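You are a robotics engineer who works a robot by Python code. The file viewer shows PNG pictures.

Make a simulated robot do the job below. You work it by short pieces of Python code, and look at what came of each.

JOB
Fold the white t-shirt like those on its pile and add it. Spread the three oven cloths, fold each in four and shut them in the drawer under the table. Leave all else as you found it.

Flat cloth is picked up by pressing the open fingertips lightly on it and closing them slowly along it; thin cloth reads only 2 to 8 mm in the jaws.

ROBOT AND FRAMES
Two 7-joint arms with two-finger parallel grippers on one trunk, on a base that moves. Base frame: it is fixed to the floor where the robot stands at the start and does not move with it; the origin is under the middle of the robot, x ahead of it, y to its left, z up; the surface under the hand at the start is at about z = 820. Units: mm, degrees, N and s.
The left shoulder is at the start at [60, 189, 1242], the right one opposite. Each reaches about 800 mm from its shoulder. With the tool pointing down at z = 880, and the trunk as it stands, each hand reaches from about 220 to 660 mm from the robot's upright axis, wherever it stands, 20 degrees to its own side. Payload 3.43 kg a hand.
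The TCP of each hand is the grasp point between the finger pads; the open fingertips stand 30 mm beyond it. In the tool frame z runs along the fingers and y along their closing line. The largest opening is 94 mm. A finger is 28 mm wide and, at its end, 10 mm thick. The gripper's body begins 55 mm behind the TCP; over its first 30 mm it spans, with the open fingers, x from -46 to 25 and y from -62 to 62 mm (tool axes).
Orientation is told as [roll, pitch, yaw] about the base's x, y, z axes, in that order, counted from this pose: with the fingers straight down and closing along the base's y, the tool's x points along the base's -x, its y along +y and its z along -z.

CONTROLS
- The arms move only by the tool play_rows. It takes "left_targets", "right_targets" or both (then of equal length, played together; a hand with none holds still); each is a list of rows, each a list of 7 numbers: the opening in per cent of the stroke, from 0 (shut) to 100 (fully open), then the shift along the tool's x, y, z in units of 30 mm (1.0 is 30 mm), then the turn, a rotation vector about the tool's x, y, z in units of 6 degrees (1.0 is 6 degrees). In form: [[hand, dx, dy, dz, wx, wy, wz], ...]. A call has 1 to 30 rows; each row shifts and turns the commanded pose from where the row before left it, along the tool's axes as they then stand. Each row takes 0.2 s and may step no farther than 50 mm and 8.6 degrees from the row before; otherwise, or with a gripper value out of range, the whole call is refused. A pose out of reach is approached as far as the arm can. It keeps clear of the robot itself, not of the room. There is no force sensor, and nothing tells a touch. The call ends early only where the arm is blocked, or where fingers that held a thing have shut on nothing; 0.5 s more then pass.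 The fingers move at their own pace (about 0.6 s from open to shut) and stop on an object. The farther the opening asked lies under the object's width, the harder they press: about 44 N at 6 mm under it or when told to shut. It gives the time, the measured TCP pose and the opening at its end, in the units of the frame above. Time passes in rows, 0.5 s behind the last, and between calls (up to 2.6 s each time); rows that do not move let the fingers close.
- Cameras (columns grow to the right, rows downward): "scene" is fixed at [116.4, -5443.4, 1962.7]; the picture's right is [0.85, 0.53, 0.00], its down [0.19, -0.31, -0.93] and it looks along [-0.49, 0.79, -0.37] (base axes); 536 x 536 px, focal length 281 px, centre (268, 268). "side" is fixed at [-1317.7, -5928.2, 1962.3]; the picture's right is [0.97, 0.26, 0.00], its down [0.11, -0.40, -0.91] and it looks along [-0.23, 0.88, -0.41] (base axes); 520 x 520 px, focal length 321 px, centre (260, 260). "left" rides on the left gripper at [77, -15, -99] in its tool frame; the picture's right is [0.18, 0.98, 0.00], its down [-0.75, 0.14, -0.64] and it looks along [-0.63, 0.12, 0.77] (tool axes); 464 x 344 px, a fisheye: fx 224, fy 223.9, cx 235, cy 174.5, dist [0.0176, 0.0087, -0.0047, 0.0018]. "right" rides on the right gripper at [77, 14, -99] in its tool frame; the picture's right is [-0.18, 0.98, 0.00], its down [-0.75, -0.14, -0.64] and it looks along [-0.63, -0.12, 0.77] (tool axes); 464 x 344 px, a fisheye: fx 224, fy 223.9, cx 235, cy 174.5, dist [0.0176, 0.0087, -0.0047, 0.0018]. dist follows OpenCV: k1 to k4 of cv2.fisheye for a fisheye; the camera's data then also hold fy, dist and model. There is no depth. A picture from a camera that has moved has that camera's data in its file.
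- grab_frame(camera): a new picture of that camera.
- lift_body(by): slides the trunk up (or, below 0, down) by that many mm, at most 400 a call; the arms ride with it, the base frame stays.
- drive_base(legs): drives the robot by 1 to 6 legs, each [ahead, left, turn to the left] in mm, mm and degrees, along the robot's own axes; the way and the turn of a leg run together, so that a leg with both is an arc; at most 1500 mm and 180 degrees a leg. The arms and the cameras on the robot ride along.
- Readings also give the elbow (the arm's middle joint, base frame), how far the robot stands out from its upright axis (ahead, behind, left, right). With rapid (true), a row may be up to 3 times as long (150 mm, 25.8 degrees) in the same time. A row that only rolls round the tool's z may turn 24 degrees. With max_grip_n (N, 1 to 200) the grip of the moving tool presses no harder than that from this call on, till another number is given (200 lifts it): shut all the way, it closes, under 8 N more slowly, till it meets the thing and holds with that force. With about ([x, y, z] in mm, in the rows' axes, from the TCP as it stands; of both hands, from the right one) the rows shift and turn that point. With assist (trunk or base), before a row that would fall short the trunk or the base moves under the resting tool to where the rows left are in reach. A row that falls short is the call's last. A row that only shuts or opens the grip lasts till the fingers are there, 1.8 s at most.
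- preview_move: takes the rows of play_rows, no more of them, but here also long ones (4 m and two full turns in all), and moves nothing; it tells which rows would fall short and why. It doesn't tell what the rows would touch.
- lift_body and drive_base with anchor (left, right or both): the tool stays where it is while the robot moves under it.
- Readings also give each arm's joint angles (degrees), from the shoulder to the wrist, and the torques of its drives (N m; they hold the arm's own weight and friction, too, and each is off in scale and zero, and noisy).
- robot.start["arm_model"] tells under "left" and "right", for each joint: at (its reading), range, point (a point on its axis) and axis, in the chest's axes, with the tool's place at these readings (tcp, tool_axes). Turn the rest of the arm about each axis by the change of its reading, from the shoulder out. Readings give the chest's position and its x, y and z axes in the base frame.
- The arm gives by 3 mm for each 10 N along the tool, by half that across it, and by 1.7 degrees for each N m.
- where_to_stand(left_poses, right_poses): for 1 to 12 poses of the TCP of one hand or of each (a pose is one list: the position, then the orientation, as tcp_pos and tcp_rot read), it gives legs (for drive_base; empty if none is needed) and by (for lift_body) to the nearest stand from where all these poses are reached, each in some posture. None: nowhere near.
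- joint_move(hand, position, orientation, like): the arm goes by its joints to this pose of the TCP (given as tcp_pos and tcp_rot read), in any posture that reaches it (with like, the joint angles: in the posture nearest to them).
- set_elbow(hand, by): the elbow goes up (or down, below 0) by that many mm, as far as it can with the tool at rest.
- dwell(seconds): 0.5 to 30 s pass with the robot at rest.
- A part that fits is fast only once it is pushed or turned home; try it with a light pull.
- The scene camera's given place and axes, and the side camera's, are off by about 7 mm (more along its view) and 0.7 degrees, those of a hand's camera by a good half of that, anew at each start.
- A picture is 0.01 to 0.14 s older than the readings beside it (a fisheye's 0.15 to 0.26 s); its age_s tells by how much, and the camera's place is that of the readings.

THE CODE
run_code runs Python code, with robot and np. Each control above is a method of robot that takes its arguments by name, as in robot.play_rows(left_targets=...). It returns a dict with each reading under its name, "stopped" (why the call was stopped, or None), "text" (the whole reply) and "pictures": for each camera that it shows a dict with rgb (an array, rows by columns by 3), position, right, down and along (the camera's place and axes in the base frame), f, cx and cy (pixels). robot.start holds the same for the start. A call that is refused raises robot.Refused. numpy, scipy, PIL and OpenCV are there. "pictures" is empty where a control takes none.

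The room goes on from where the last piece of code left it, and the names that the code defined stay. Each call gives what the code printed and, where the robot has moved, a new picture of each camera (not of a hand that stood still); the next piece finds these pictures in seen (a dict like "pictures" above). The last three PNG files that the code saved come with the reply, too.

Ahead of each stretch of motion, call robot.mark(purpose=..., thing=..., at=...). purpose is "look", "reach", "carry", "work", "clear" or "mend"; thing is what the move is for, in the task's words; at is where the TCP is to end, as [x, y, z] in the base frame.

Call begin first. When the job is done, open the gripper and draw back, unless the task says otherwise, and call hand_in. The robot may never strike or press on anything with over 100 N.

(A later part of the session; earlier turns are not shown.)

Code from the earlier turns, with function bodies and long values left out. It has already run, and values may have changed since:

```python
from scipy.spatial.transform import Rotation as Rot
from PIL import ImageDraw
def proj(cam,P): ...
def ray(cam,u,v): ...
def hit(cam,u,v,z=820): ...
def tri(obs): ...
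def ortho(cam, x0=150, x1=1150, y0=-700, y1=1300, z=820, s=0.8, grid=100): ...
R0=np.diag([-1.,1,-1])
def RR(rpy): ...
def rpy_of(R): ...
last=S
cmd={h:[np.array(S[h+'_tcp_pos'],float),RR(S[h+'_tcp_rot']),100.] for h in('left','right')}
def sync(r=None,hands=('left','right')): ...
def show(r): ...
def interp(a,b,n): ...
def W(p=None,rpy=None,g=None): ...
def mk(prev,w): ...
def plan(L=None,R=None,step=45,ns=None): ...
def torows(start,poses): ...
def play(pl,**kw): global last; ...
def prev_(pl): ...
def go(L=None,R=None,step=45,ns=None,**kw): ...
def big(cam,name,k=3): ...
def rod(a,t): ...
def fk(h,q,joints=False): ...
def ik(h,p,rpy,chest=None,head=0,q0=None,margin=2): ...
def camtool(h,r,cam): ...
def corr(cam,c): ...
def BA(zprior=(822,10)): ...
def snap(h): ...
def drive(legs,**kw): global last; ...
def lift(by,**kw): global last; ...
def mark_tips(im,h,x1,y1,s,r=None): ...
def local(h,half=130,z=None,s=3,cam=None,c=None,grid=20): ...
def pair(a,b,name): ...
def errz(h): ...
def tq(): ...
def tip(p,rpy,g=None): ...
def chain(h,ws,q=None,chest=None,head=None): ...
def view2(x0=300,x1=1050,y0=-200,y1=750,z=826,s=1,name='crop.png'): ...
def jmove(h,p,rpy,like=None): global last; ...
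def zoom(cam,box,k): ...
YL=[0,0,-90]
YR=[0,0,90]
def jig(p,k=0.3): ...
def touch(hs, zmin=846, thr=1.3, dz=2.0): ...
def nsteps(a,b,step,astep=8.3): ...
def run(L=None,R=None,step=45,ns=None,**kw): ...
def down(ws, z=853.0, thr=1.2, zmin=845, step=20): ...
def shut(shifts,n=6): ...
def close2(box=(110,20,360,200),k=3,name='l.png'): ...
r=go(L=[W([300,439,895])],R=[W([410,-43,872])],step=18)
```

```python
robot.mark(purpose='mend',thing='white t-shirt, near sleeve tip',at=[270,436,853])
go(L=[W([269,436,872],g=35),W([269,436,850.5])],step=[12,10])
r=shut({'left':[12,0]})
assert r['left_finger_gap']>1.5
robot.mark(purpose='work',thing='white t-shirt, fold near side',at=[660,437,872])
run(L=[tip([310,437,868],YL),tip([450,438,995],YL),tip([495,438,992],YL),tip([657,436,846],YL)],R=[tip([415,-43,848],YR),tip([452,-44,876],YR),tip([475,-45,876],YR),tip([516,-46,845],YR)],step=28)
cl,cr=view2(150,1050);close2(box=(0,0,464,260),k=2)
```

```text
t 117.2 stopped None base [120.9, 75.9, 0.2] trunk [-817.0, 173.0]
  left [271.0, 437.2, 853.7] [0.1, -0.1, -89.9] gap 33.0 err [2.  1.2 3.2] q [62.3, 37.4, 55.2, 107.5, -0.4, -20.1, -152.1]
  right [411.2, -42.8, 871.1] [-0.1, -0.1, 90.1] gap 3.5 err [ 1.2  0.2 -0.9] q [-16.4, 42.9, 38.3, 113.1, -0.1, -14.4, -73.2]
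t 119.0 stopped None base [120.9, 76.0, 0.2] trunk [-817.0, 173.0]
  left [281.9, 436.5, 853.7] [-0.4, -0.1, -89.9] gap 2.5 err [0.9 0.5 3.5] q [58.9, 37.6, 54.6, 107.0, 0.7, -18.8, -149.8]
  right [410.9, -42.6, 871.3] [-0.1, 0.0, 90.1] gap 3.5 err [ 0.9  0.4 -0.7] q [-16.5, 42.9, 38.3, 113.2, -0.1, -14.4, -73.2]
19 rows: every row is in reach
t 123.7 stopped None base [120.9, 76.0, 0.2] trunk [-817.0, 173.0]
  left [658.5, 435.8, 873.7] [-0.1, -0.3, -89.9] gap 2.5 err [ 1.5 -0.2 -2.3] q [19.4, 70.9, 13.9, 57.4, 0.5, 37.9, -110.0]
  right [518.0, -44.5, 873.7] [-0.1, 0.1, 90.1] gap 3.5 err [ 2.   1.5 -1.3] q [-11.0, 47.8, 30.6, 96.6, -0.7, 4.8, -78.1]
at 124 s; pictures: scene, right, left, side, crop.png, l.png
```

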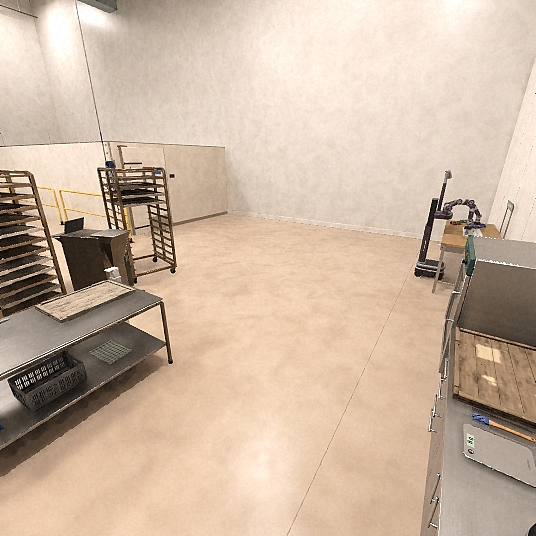

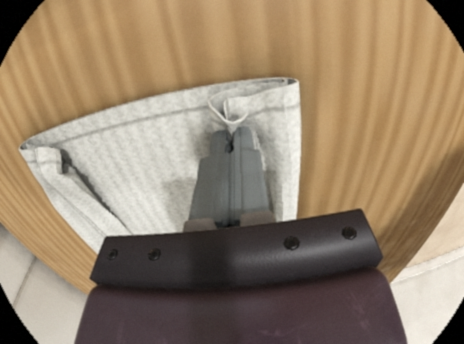

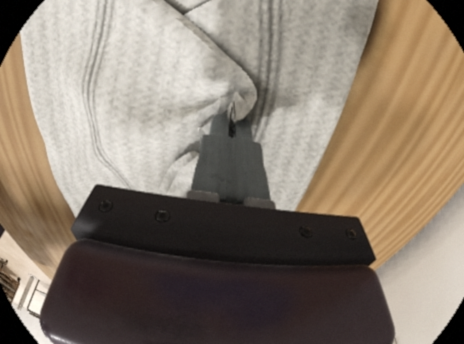

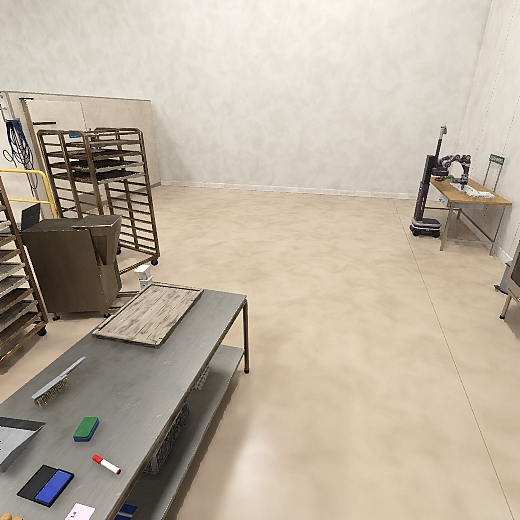

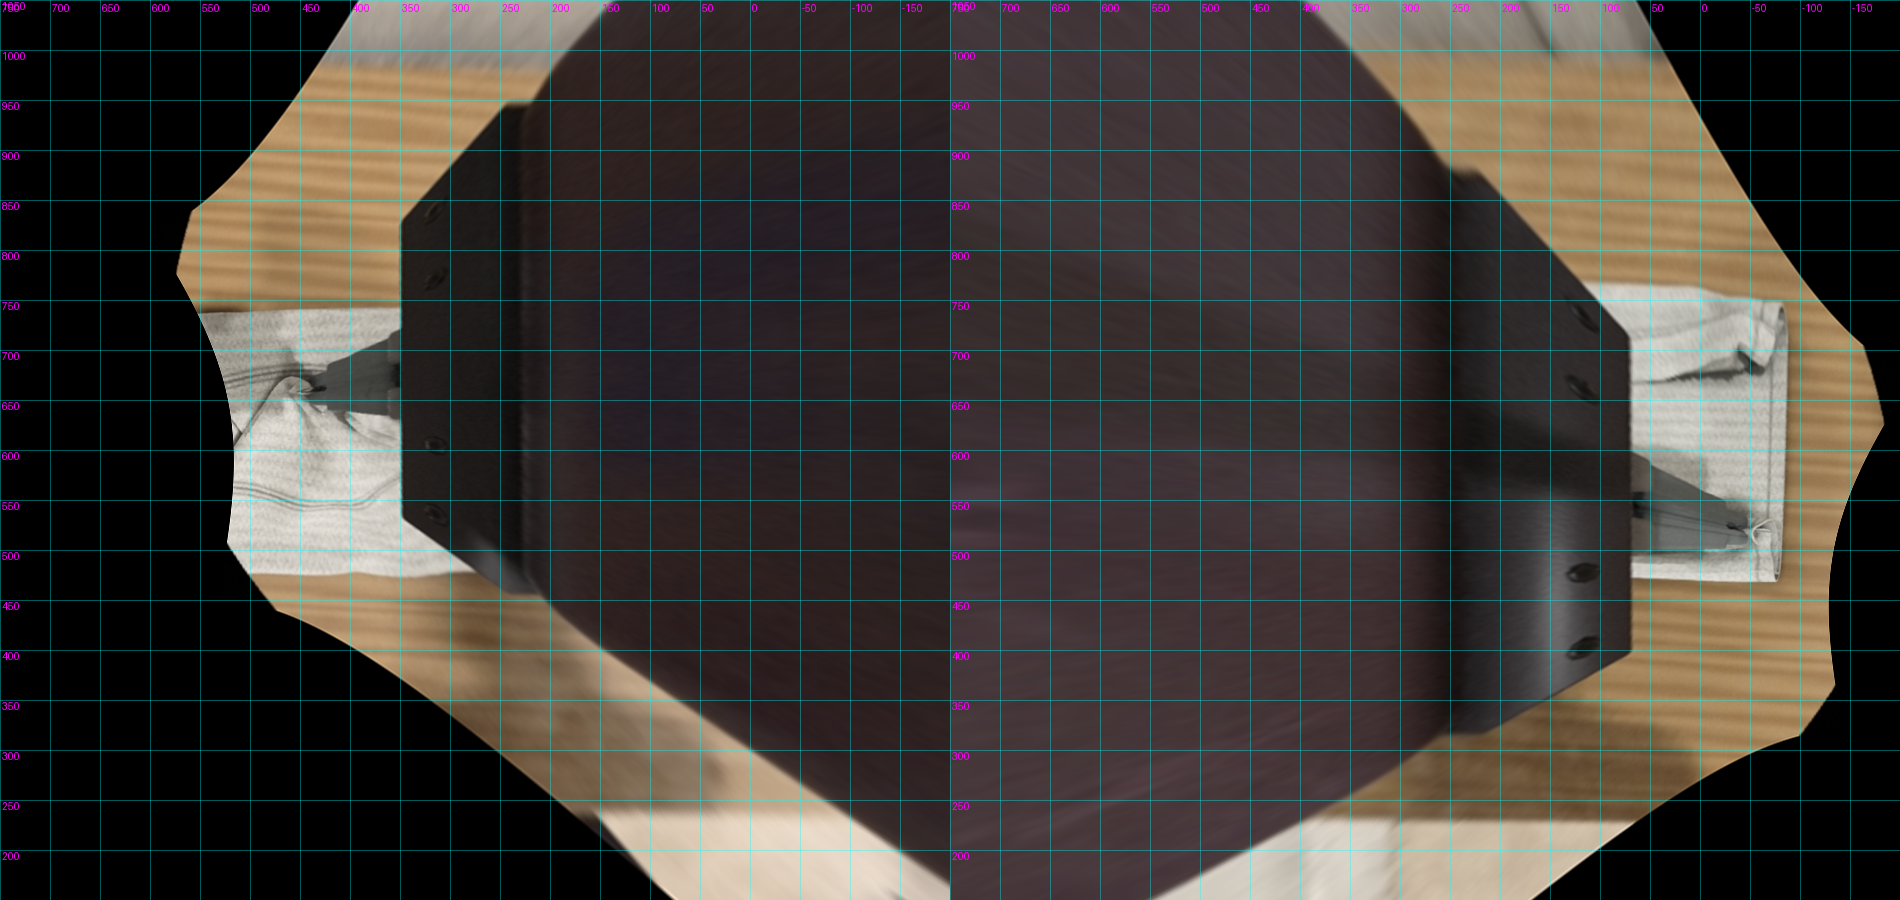

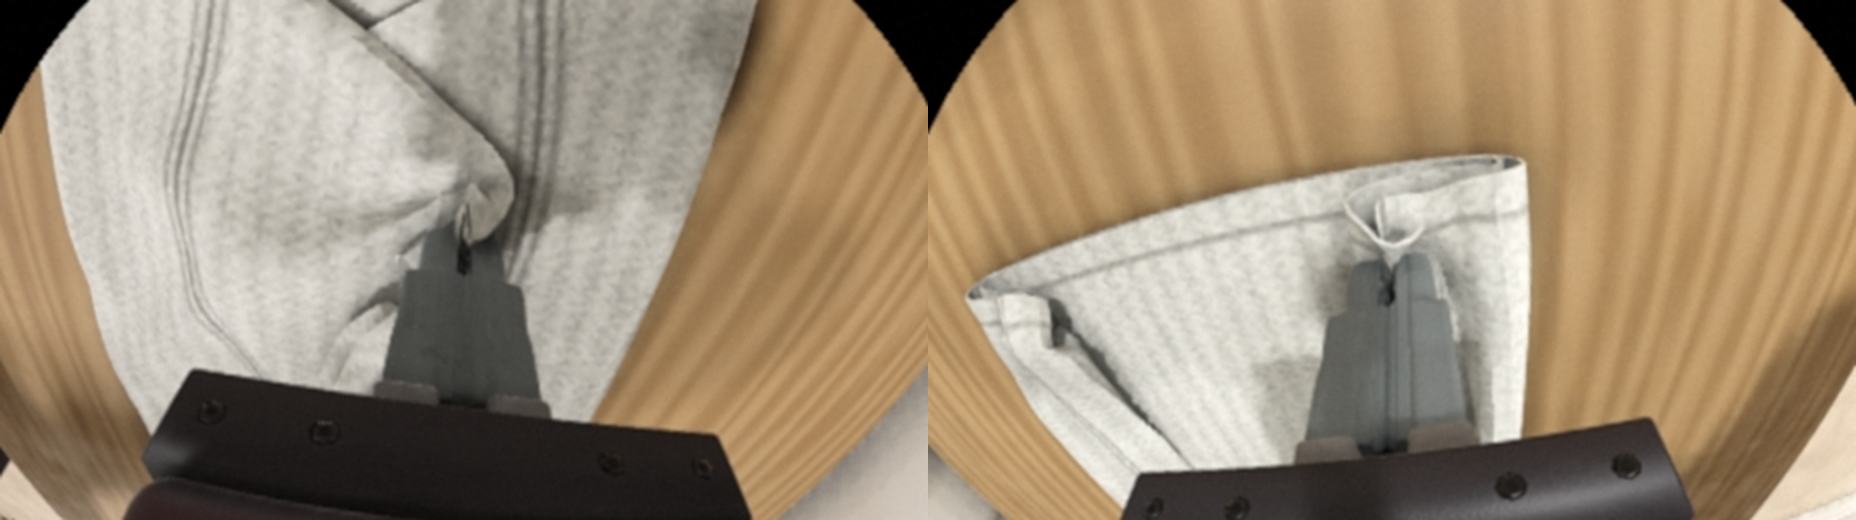

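```python
run(L=[tip([668,436,847],YL,30),tip([672,436,900],YL)],R=[tip([527,-46,846],YR,30),tip([530,-46,900],YR)],step=[10,30],ns=[3,0])
robot.mark(purpose='reach',thing='white t-shirt, to turn the strip',at=[700,410,900])
run(L=[W([500,330,1150],[0,0,-10],60)],R=[W([480,0,1030],[0,0,10],60)])
cl,cr=view2(350,950,s=1);big(cl,'l.png')
```

```text
5 rows: every row is in reach
t 125.9 stopped None base [120.9, 76.0, 0.2] trunk [-817.0, 173.0]
  left [673.1, 436.1, 928.7] [0.1, -0.1, -89.9] gap 28.5 err [ 1.1  0.1 -1.3] q [18.8, 65.2, 12.3, 59.2, 0.2, 43.0, -109.1]
  right [530.5, -43.9, 929.0] [0.1, 0.2, 90.1] gap 28.5 err [ 0.5  2.1 -1. ] q [-10.7, 39.7, 27.9, 100.5, -0.7, 11.9, -78.4]
10 rows: every row is in reach
t 128.4 stopped None base [120.9, 76.0, 0.2] trunk [-817.0, 173.0]
  left [501.6, 330.5, 1149.3] [-0.1, 0.1, -10.1] gap 56.5 err [ 1.6  0.5 -0.7] q [11.0, 5.5, 19.8, 111.5, 0.1, 43.3, -21.5]
  right [481.6, 1.5, 1028.8] [0.1, 0.0, 9.9] gap 56.5 err [ 1.6  1.5 -1.2] q [-20.4, 20.0, 25.6, 114.5, 0.2, 19.8, 10.7]
at 128 s; pictures: scene, right, left, side, crop.png, l.png
```

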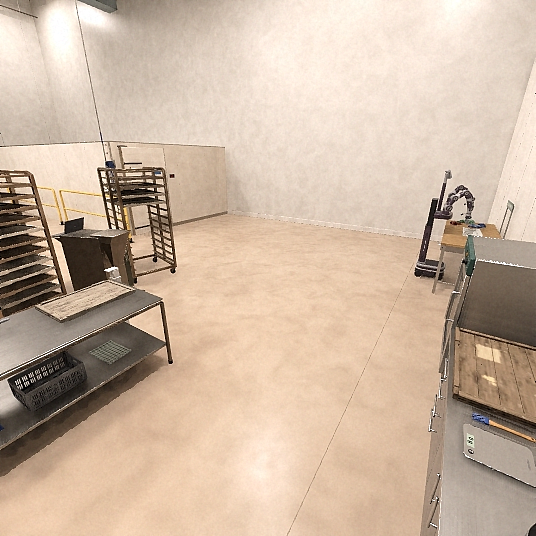

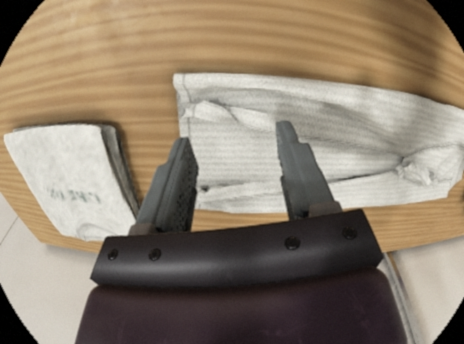

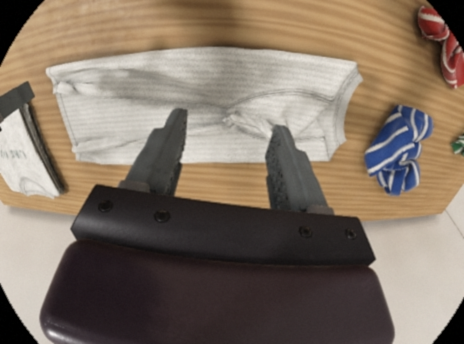

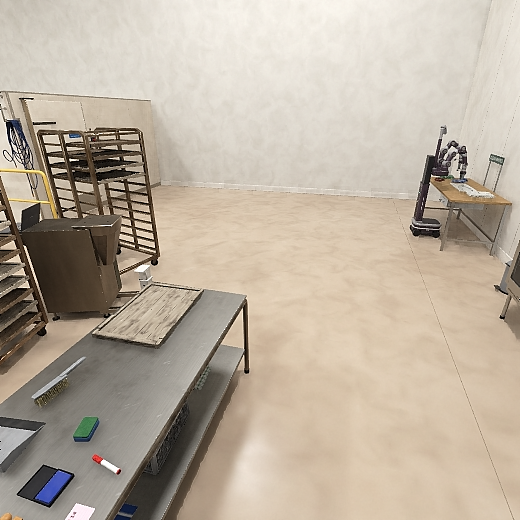

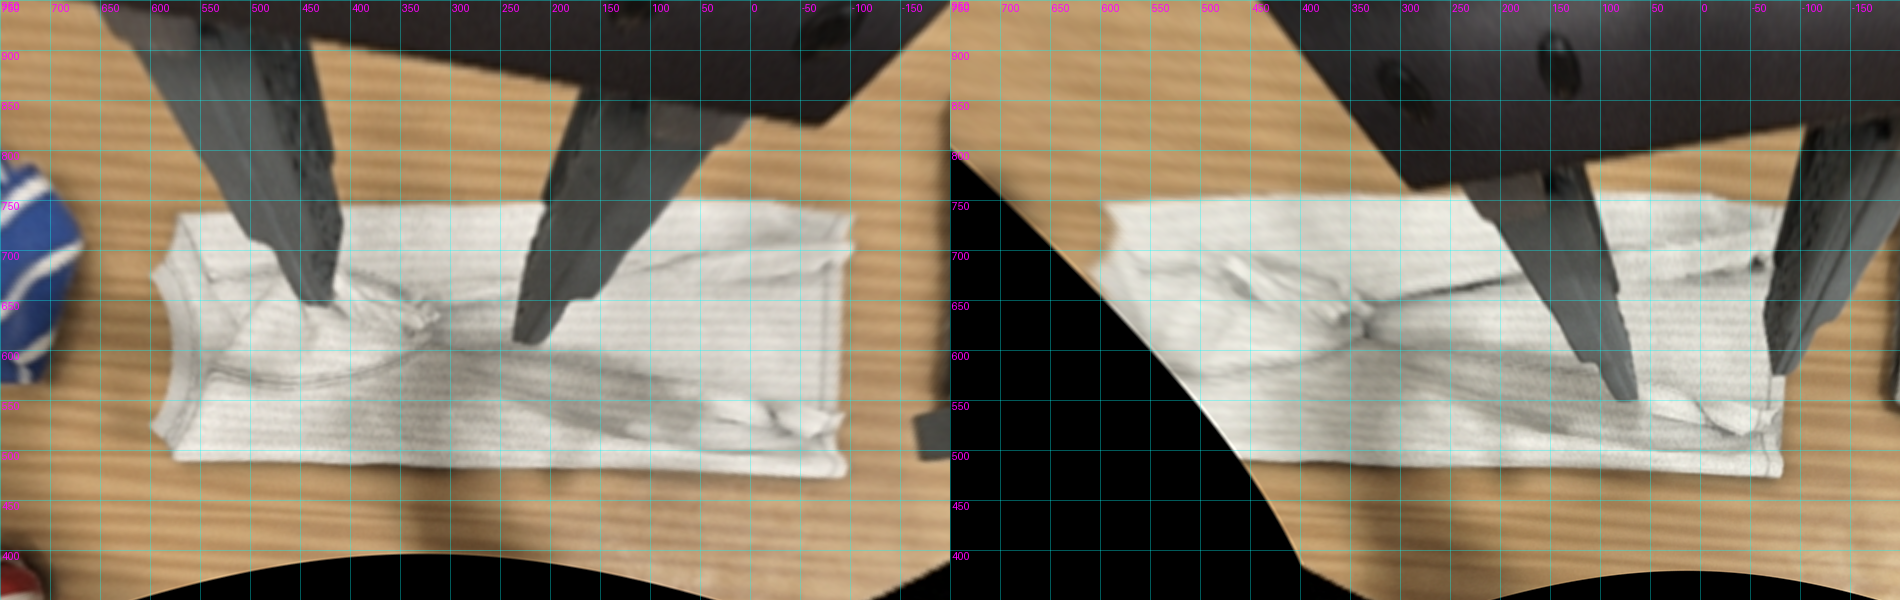

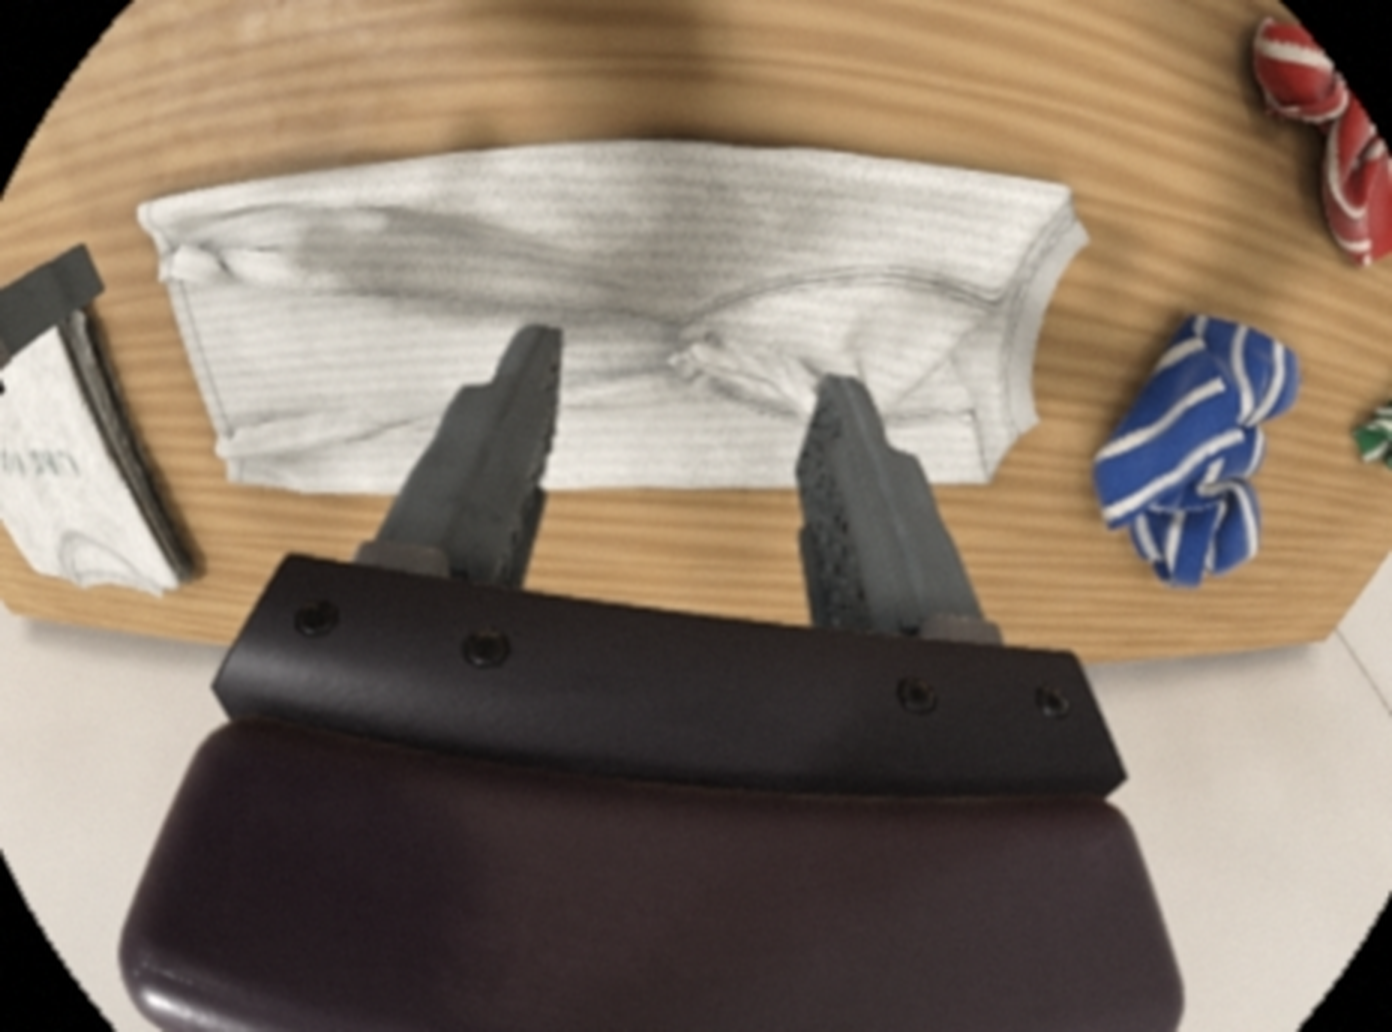

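```python
drive([[0,124,0]])
down({'left':([706,410],[0,0,-20],60),'right':([512,108],[0,0,0],60)},z=856,thr=2,step=40)
c0=np.array([613,256.]);c1=np.array([502,205.])
def Rz(a): return Rot.from_euler('z',a,degrees=True).as_matrix()
def slide(c0,c1,ang,n,hands=('left','right')):
    o={h:[] for h in hands}
    for i in range(1,n+1):
        s=i/n;s=0.5*s+0.5*(3*s*s-2*s**3)
        for h in hands:
            p=cmd[h][0]-np.r_[c0,0];o[h].append([Rz(ang*s)@p+np.r_[c0+(c1-c0)*s,0],Rz(ang*s)@cmd[h][1],cmd[h][2]])
    return o
pl=slide(c0,c1,90,24);r=prev_(pl)
```

```text
t 130.1 stopped None base [121.0, 205.2, 0.6] trunk [-814.0, 176.0]
  left [499.9, 456.8, 1149.0] [-0.3, 0.1, -10.1] gap 56.5 err [0. 0. 0.] q [11.1, 5.5, 19.8, 111.5, 0.1, 43.3, -21.6]
  right [480.2, 127.5, 1029.2] [0.0, 0.0, 10.0] gap 56.5 err [0. 0. 0.] q [-20.5, 20.0, 25.6, 114.5, 0.2, 19.8, 10.6]
t 132.6 stopped None base [121.0, 205.0, 0.6] trunk [-814.0, 176.0]
  left [706.4, 408.3, 858.5] [0.0, 0.1, -19.9] gap 56.4 err [ 0.4 -1.7  2.5] q [1.6, 79.1, 10.7, 47.0, -0.1, 43.2, -21.8]
  right [512.4, 106.7, 859.1] [0.3, -0.2, -0.1] gap 56.4 err [ 0.4 -1.3  3.1] q [-15.4, 49.8, 32.6, 92.9, 3.4, 4.4, 12.5]
24 rows: every row is in reach
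at 133 s; pictures: scene, right, left, side
```

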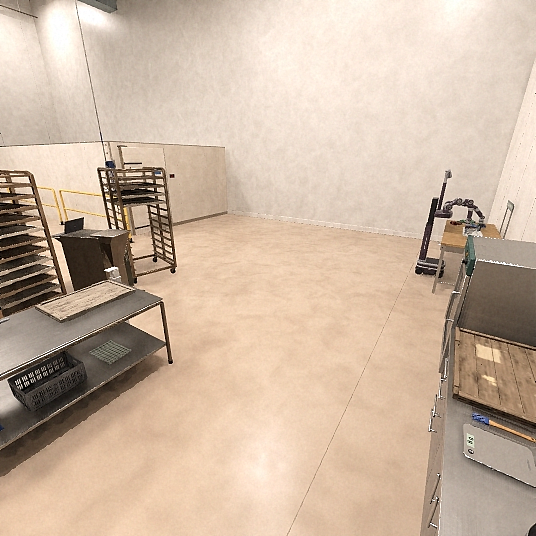

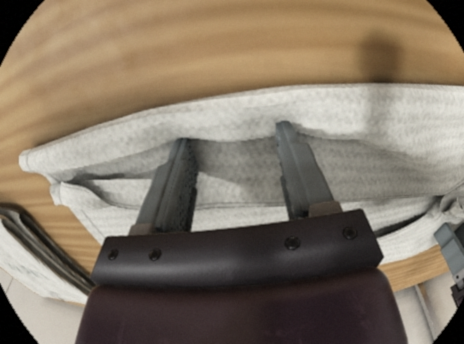

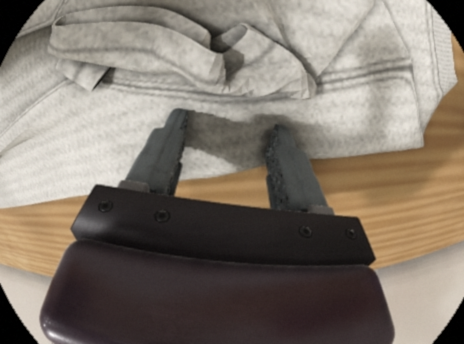

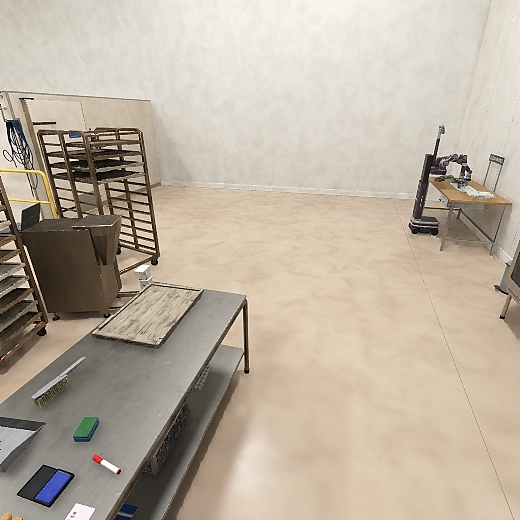

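```python
robot.mark(purpose='work',thing='white t-shirt, turn the strip',at=[348,298,857])
play(pl)
cl,cr=view2(100,950,-200,650);close2(box=(0,0,464,260),k=2)
```

```text
t 138.1 stopped None base [121.0, 205.0, 0.6] trunk [-814.0, 176.0]
  left [347.5, 295.9, 857.2] [-0.1, -0.6, 70.1] gap 56.5 err [-0.5 -2.1  1.2] q [-30.4, 37.5, 55.6, 107.4, 1.6, -20.6, 98.6]
  right [649.4, 100.8, 859.6] [0.1, 0.3, 89.8] gap 56.6 err [-0.6 -3.2  3.6] q [-10.6, 67.8, 18.5, 63.1, -0.6, 30.6, -78.4]
at 138 s; pictures: scene, right, left, side, crop.png, l.png
```

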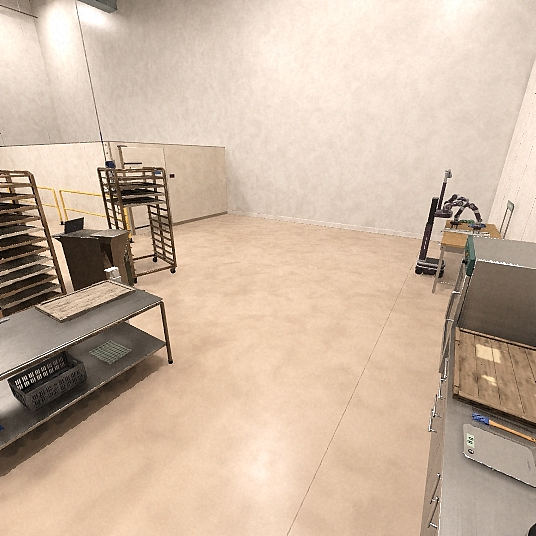

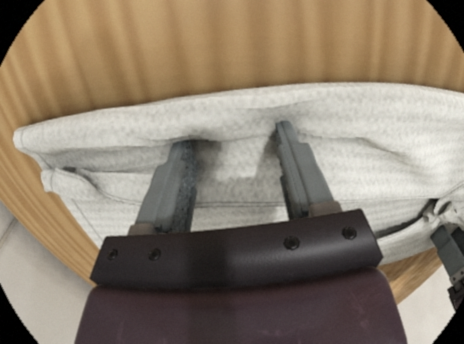

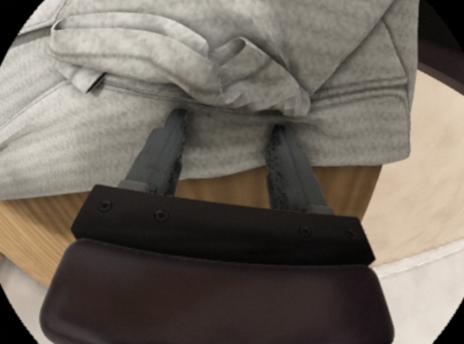

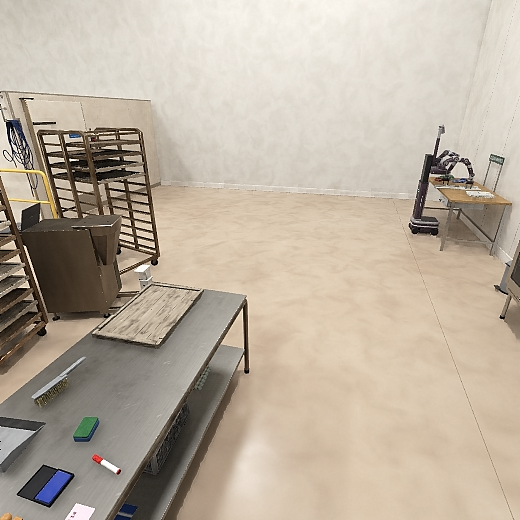

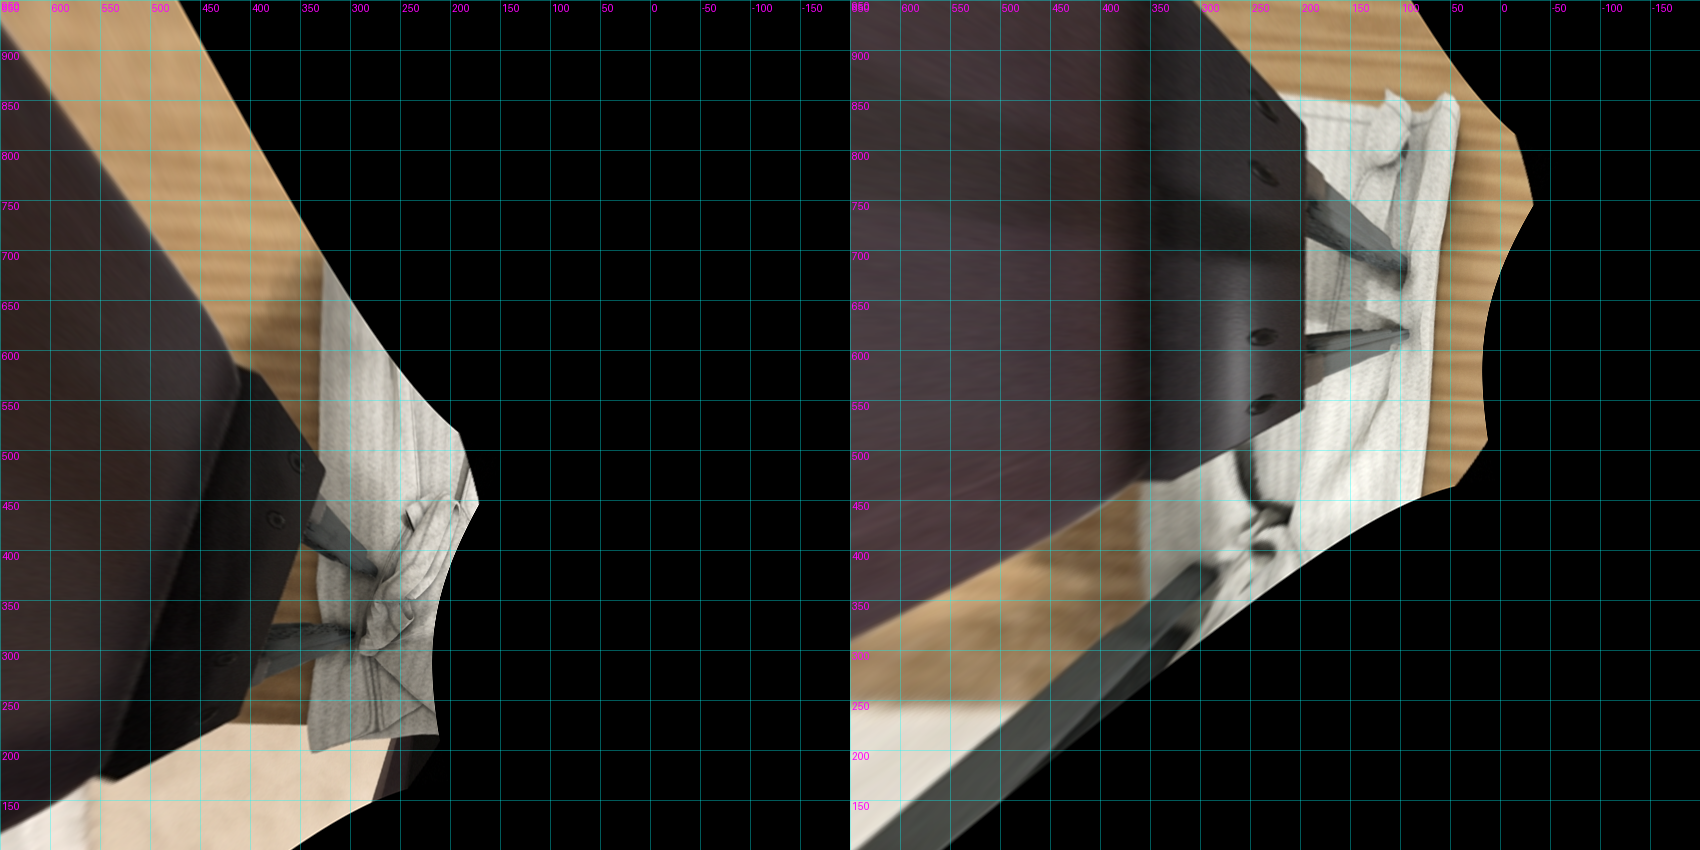

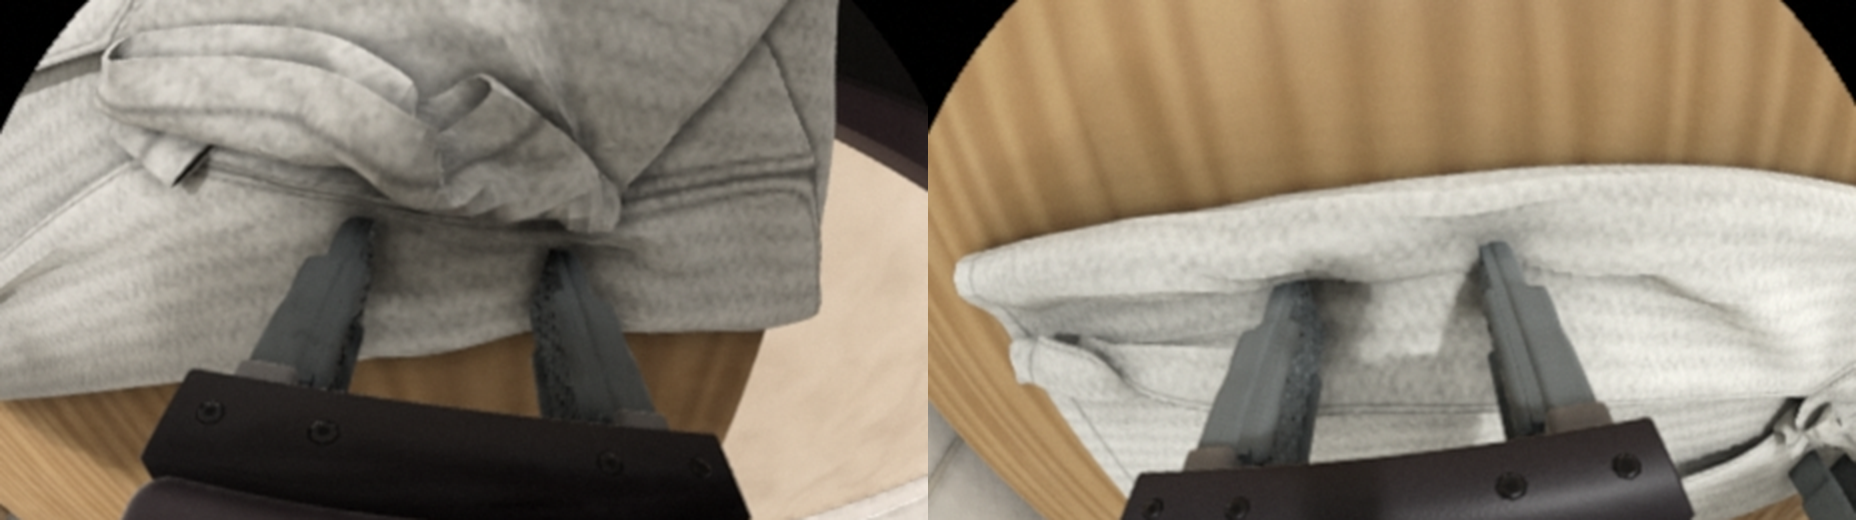

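```python
def shoulder(h,base=None):
    b=last['robot x, y, heading'] if base is None else base
    return np.array([b[0],b[1],0])+Rz(b[2])@np.array([58.4,189 if h=='left' else -189,0])
def TILT(h,p,th,yaw=None,base=None):
    d=np.array(p,float)-shoulder(h,base);az=np.degrees(np.arctan2(d[1],d[0]))
    yaw=(-90 if h=='left' else 90) if yaw is None else yaw
    return Rz(az)@Rot.from_euler('y',-th,degrees=True).as_matrix()@Rz(yaw)@R0
def tt(h,p,th,g=None,yaw=None,base=None): return tip(p,TILT(h,p,th,yaw,base),g)
def dense(h,pts,n=3,yaw=None):
    # pts: (tip xyz, tilt, gap); intermediate points keep the tilt in the arm's plane
    out=[]
    for a,b in zip(pts[:-1],pts[1:]):
        for i in range(1,n+1):
            s=i/n;out.append(tt(h,np.array(a[0])*(1-s)+np.array(b[0])*s,a[1]*(1-s)+b[1]*s,a[2]*(1-s)+b[2]*s,yaw))
    return out
a,b=cmd['left'][0].copy(),cmd['right'][0].copy()
go(L=[W(a+[-10,0,-1])],R=[W(b+[-10,0,0])],step=6)
robot.mark(purpose='reach',thing='white t-shirt, shoulders',at=[180,205,830])
run(L=[W(a+[-10,0,50]),W([470,350,1080],[0,0,-60],50)],R=[W(b+[-10,0,50]),W([500,20,1080],[0,0,80],50)])
cl,cr=view2(100,950,-200,650)
drive([[-340,0,0]])
cl,cr=view2(100,950,-200,650,name='r.png')
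```

```text
t 139.3 stopped None base [121.0, 205.1, 0.6] trunk [-814.0, 176.0]
  left [339.4, 295.6, 856.1] [-0.2, -0.3, 70.0] gap 56.5 err [ 1.4 -2.4  1.1] q [-31.8, 39.3, 54.2, 109.6, 1.1, -23.3, 100.6]
  right [642.4, 102.1, 859.7] [-0.3, 0.1, 89.8] gap 56.4 err [ 2.4 -1.9  3.7] q [-10.8, 65.9, 20.0, 65.5, -0.4, 28.2, -78.3]
18 rows: every row is in reach
t 144.2 stopped None base [120.9, 205.0, 0.6] trunk [-814.0, 176.0]
  left [470.6, 349.2, 1079.8] [-0.2, 0.1, -59.9] gap 47.5 err [ 0.6 -0.8 -0.2] q [-8.4, 15.5, 14.4, 126.4, 0.1, 23.9, -51.9]
  right [500.4, 19.6, 1080.3] [-0.2, 0.0, 80.3] gap 47.5 err [ 0.4 -0.4  0.3] q [-1.0, 7.6, 32.3, 109.9, -0.2, 29.9, -78.9]
t 146.8 stopped None base [-217.7, 197.3, 0.4] trunk [-818.0, 172.0]
  left [131.2, 347.7, 1080.3] [-0.1, 0.1, -59.8] gap 47.5 err [0. 0. 0.] q [-8.4, 15.3, 14.4, 126.5, 0.1, 23.8, -51.9]
  right [161.7, 17.6, 1080.4] [-0.3, 0.0, 80.4] gap 47.5 err [0. 0. 0.] q [-0.9, 7.6, 32.4, 110.0, -0.1, 29.8, -78.9]
at 147 s; pictures: scene, right, left, side, crop.png, r.png
```

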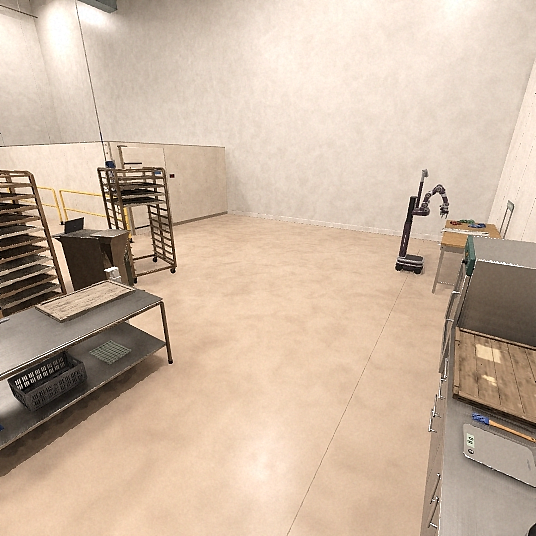

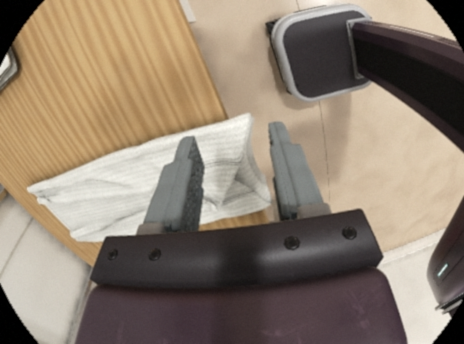

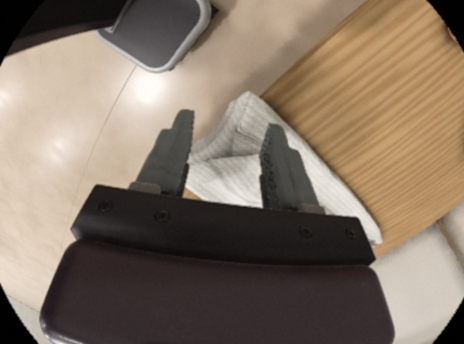

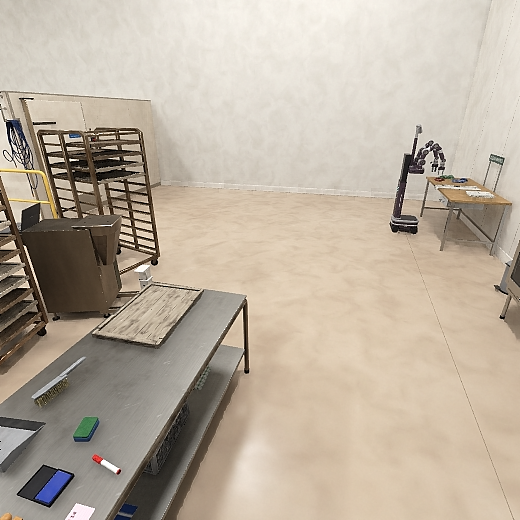

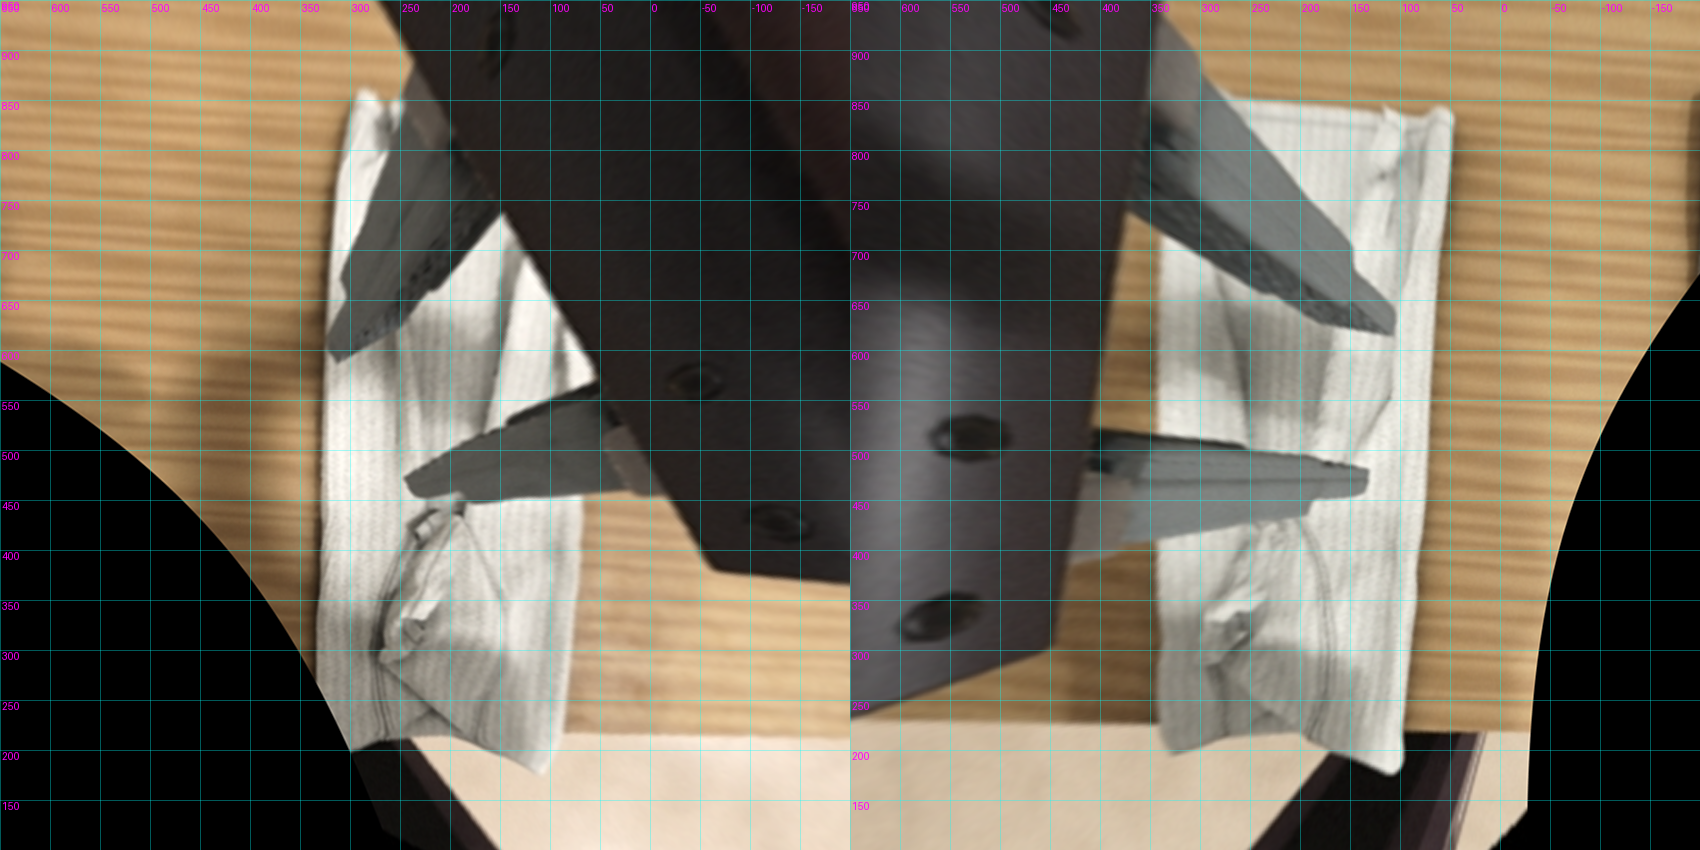

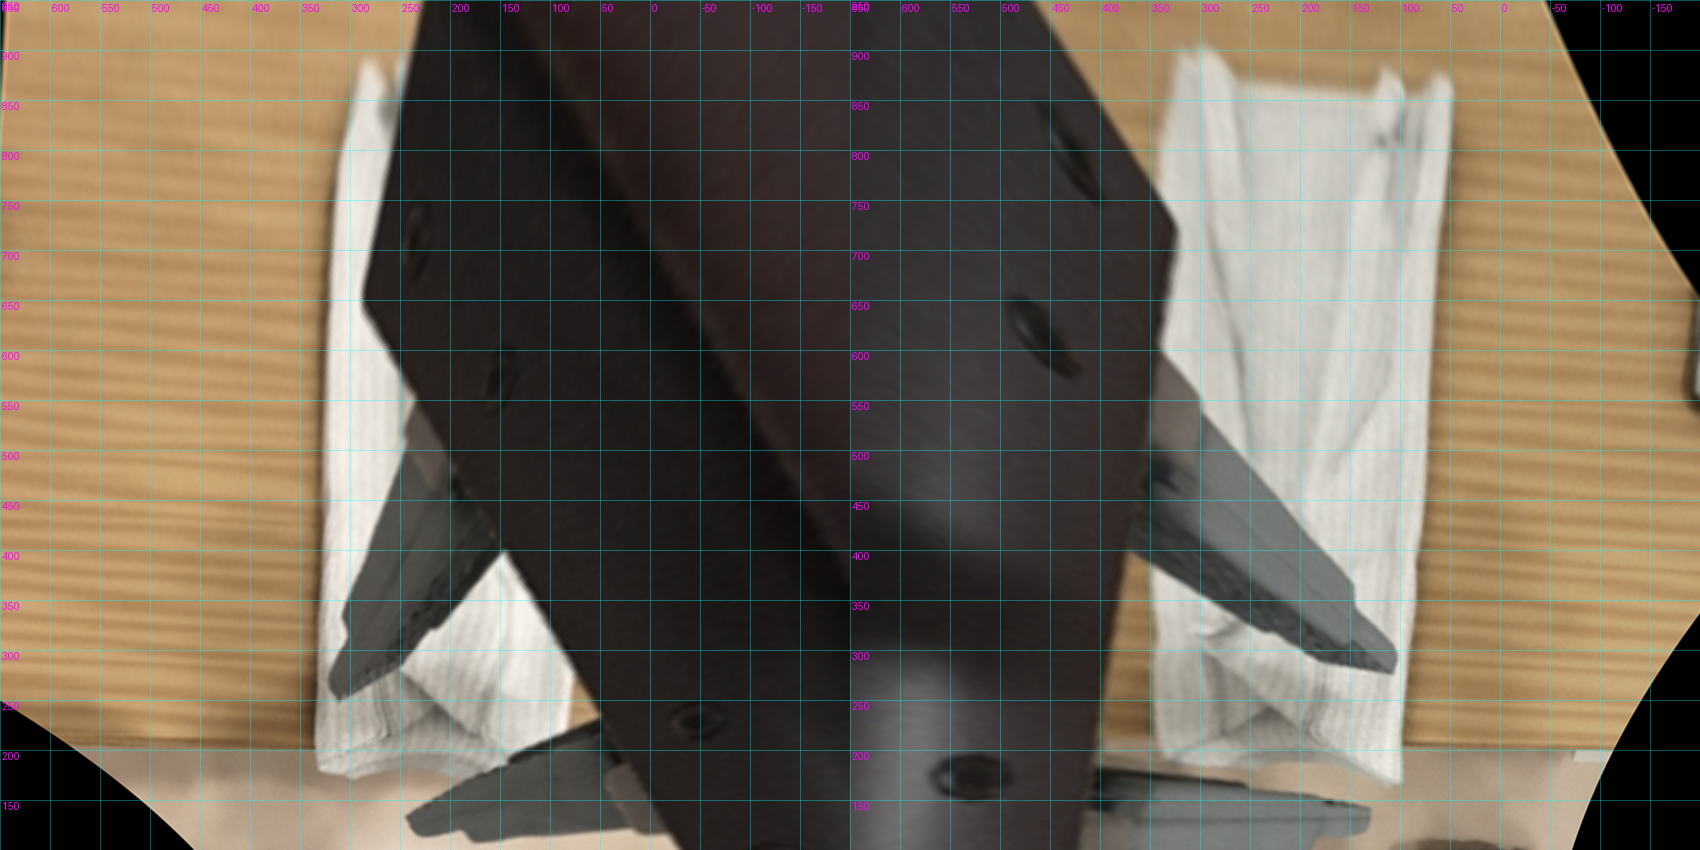

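```python
L=[tt('left',[130,335,1020],10,45),tt('left',[135,328,930],35,45),tt('left',[140,324,860],55,45),tt('left',[150,322,826],68,45)]
R=[tt('right',[150,50,1020],10,45),tt('right',[145,85,930],35,45),tt('right',[143,100,860],55,45),tt('right',[150,108,826],68,45)]
chain('left',L);chain('right',R)
run(L=L,R=R)
cl,cr=close2(box=(0,0,464,260),k=2)
```

```text
left [ 125.  336. 1050.] [  10.    0. -100.] 0.0 [-11.  13.  25. 130.   2.   3. -91.]
left [118. 331. 955.] [  35.   -0. -101.] 0.0 [-12.  23.  56. 121.   0. -55. -90.]
left [116. 329. 877.] [  55.   -0. -102.] 0.0 [-13.  50.  71.  94.   0. -90. -90.]
left [123. 328. 837.] [  68.    0. -102.] 0.0 [ -13.   70.   71.   74.    0. -103.  -90.]
right [ 145.   49. 1050.] [-10.  -0.  98.] 0.0 [ -7.   4.  40. 117.  -0.  10. -90.]
right [128.  81. 955.] [-35.   0. 104.] 0.0 [-14.  10.  70. 110.   0. -45. -90.]
right [119.  93. 877.] [-55.  -0. 107.] 0.0 [-17.  38.  87.  82.   0. -81. -90.]
right [124.  99. 837.] [-68.   0. 108.] 0.0 [-18.  61.  85.  61.   0. -95. -90.]
14 rows: left hand would fall short: row 11, 12, 13, 14 (row 11: the arm would meet the robot's body; short by 23.0 mm and 6.0 degrees; another posture of the arm reaches the last pose; with assist the robot looks for a place from which the rows are in reach)
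right hand would fall short: row 11, 12, 13, 14 (row 11: the arm would meet the robot's body; short by 14.0 mm and 4.0 degrees; another posture of the arm reaches the last pose; with assist the robot looks for a place from which the rows are in reach)
Traceback (most recent call last):
  File "code41", line 5, in <module>
    run(L=L,R=R)
    ~~~^^^^^^^^^
  File "code27", line 8, in run
    if 'every row' not in r['text']: raise RuntimeError('not in reach')
                                     ^^^^^^^^^^^^^^^^^^^^^^^^^^^^^^^^^^
RuntimeError: not in reach
at 147 s; pictures: scene, side
```

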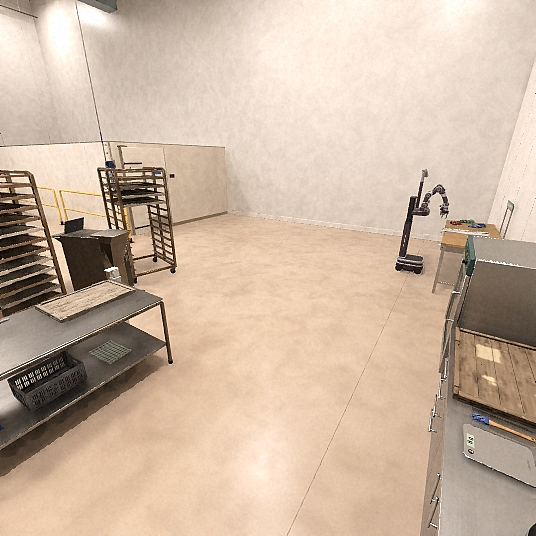

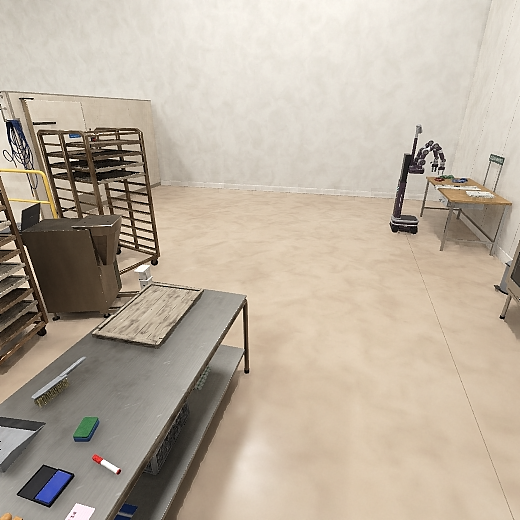

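```python
L=[tt('left',[140,335,1020],10,45),tt('left',[155,325,930],35,45),tt('left',[168,321,850],55,45)]
R=[tt('right',[155,50,1020],10,45),tt('right',[158,95,930],35,45),tt('right',[165,110,850],55,45)]
run(L=L,R=R)
cl,cr=close2(box=(0,0,464,260),k=2)
def over(cam,pts,box=(100,20,370,220),k=4):
    im=zoom(cam,box,k);d=ImageDraw.Draw(im)
    for p in pts:
        u,v=(proj(cam,p)-box[:2])*k;d.ellipse([u-2,v-2,u+2,v+2],fill='red')
    return im
pts=[[212,y,821] for y in range(0,460,20)]
pair(over(cl,pts,k=3),over(cr,pts,k=3),'r.png')
```

```text
12 rows: every row is in reach
t 150.8 stopped None base [-217.6, 197.3, 0.4] trunk [-818.0, 172.0]
  left [144.7, 325.5, 866.7] [54.9, 0.0, -101.3] gap 41.5 err [ 0.8 -0.3 -0.5] q [-12.7, 57.3, 59.0, 97.4, 0.8, -88.7, -89.5]
  right [143.8, 102.7, 866.5] [-54.7, -0.1, 107.5] gap 41.5 err [ 2.2  0.1 -0.7] q [-16.3, 44.9, 76.8, 83.9, -0.7, -80.2, -90.2]
at 151 s; pictures: scene, right, left, side, l.png, r.png
```

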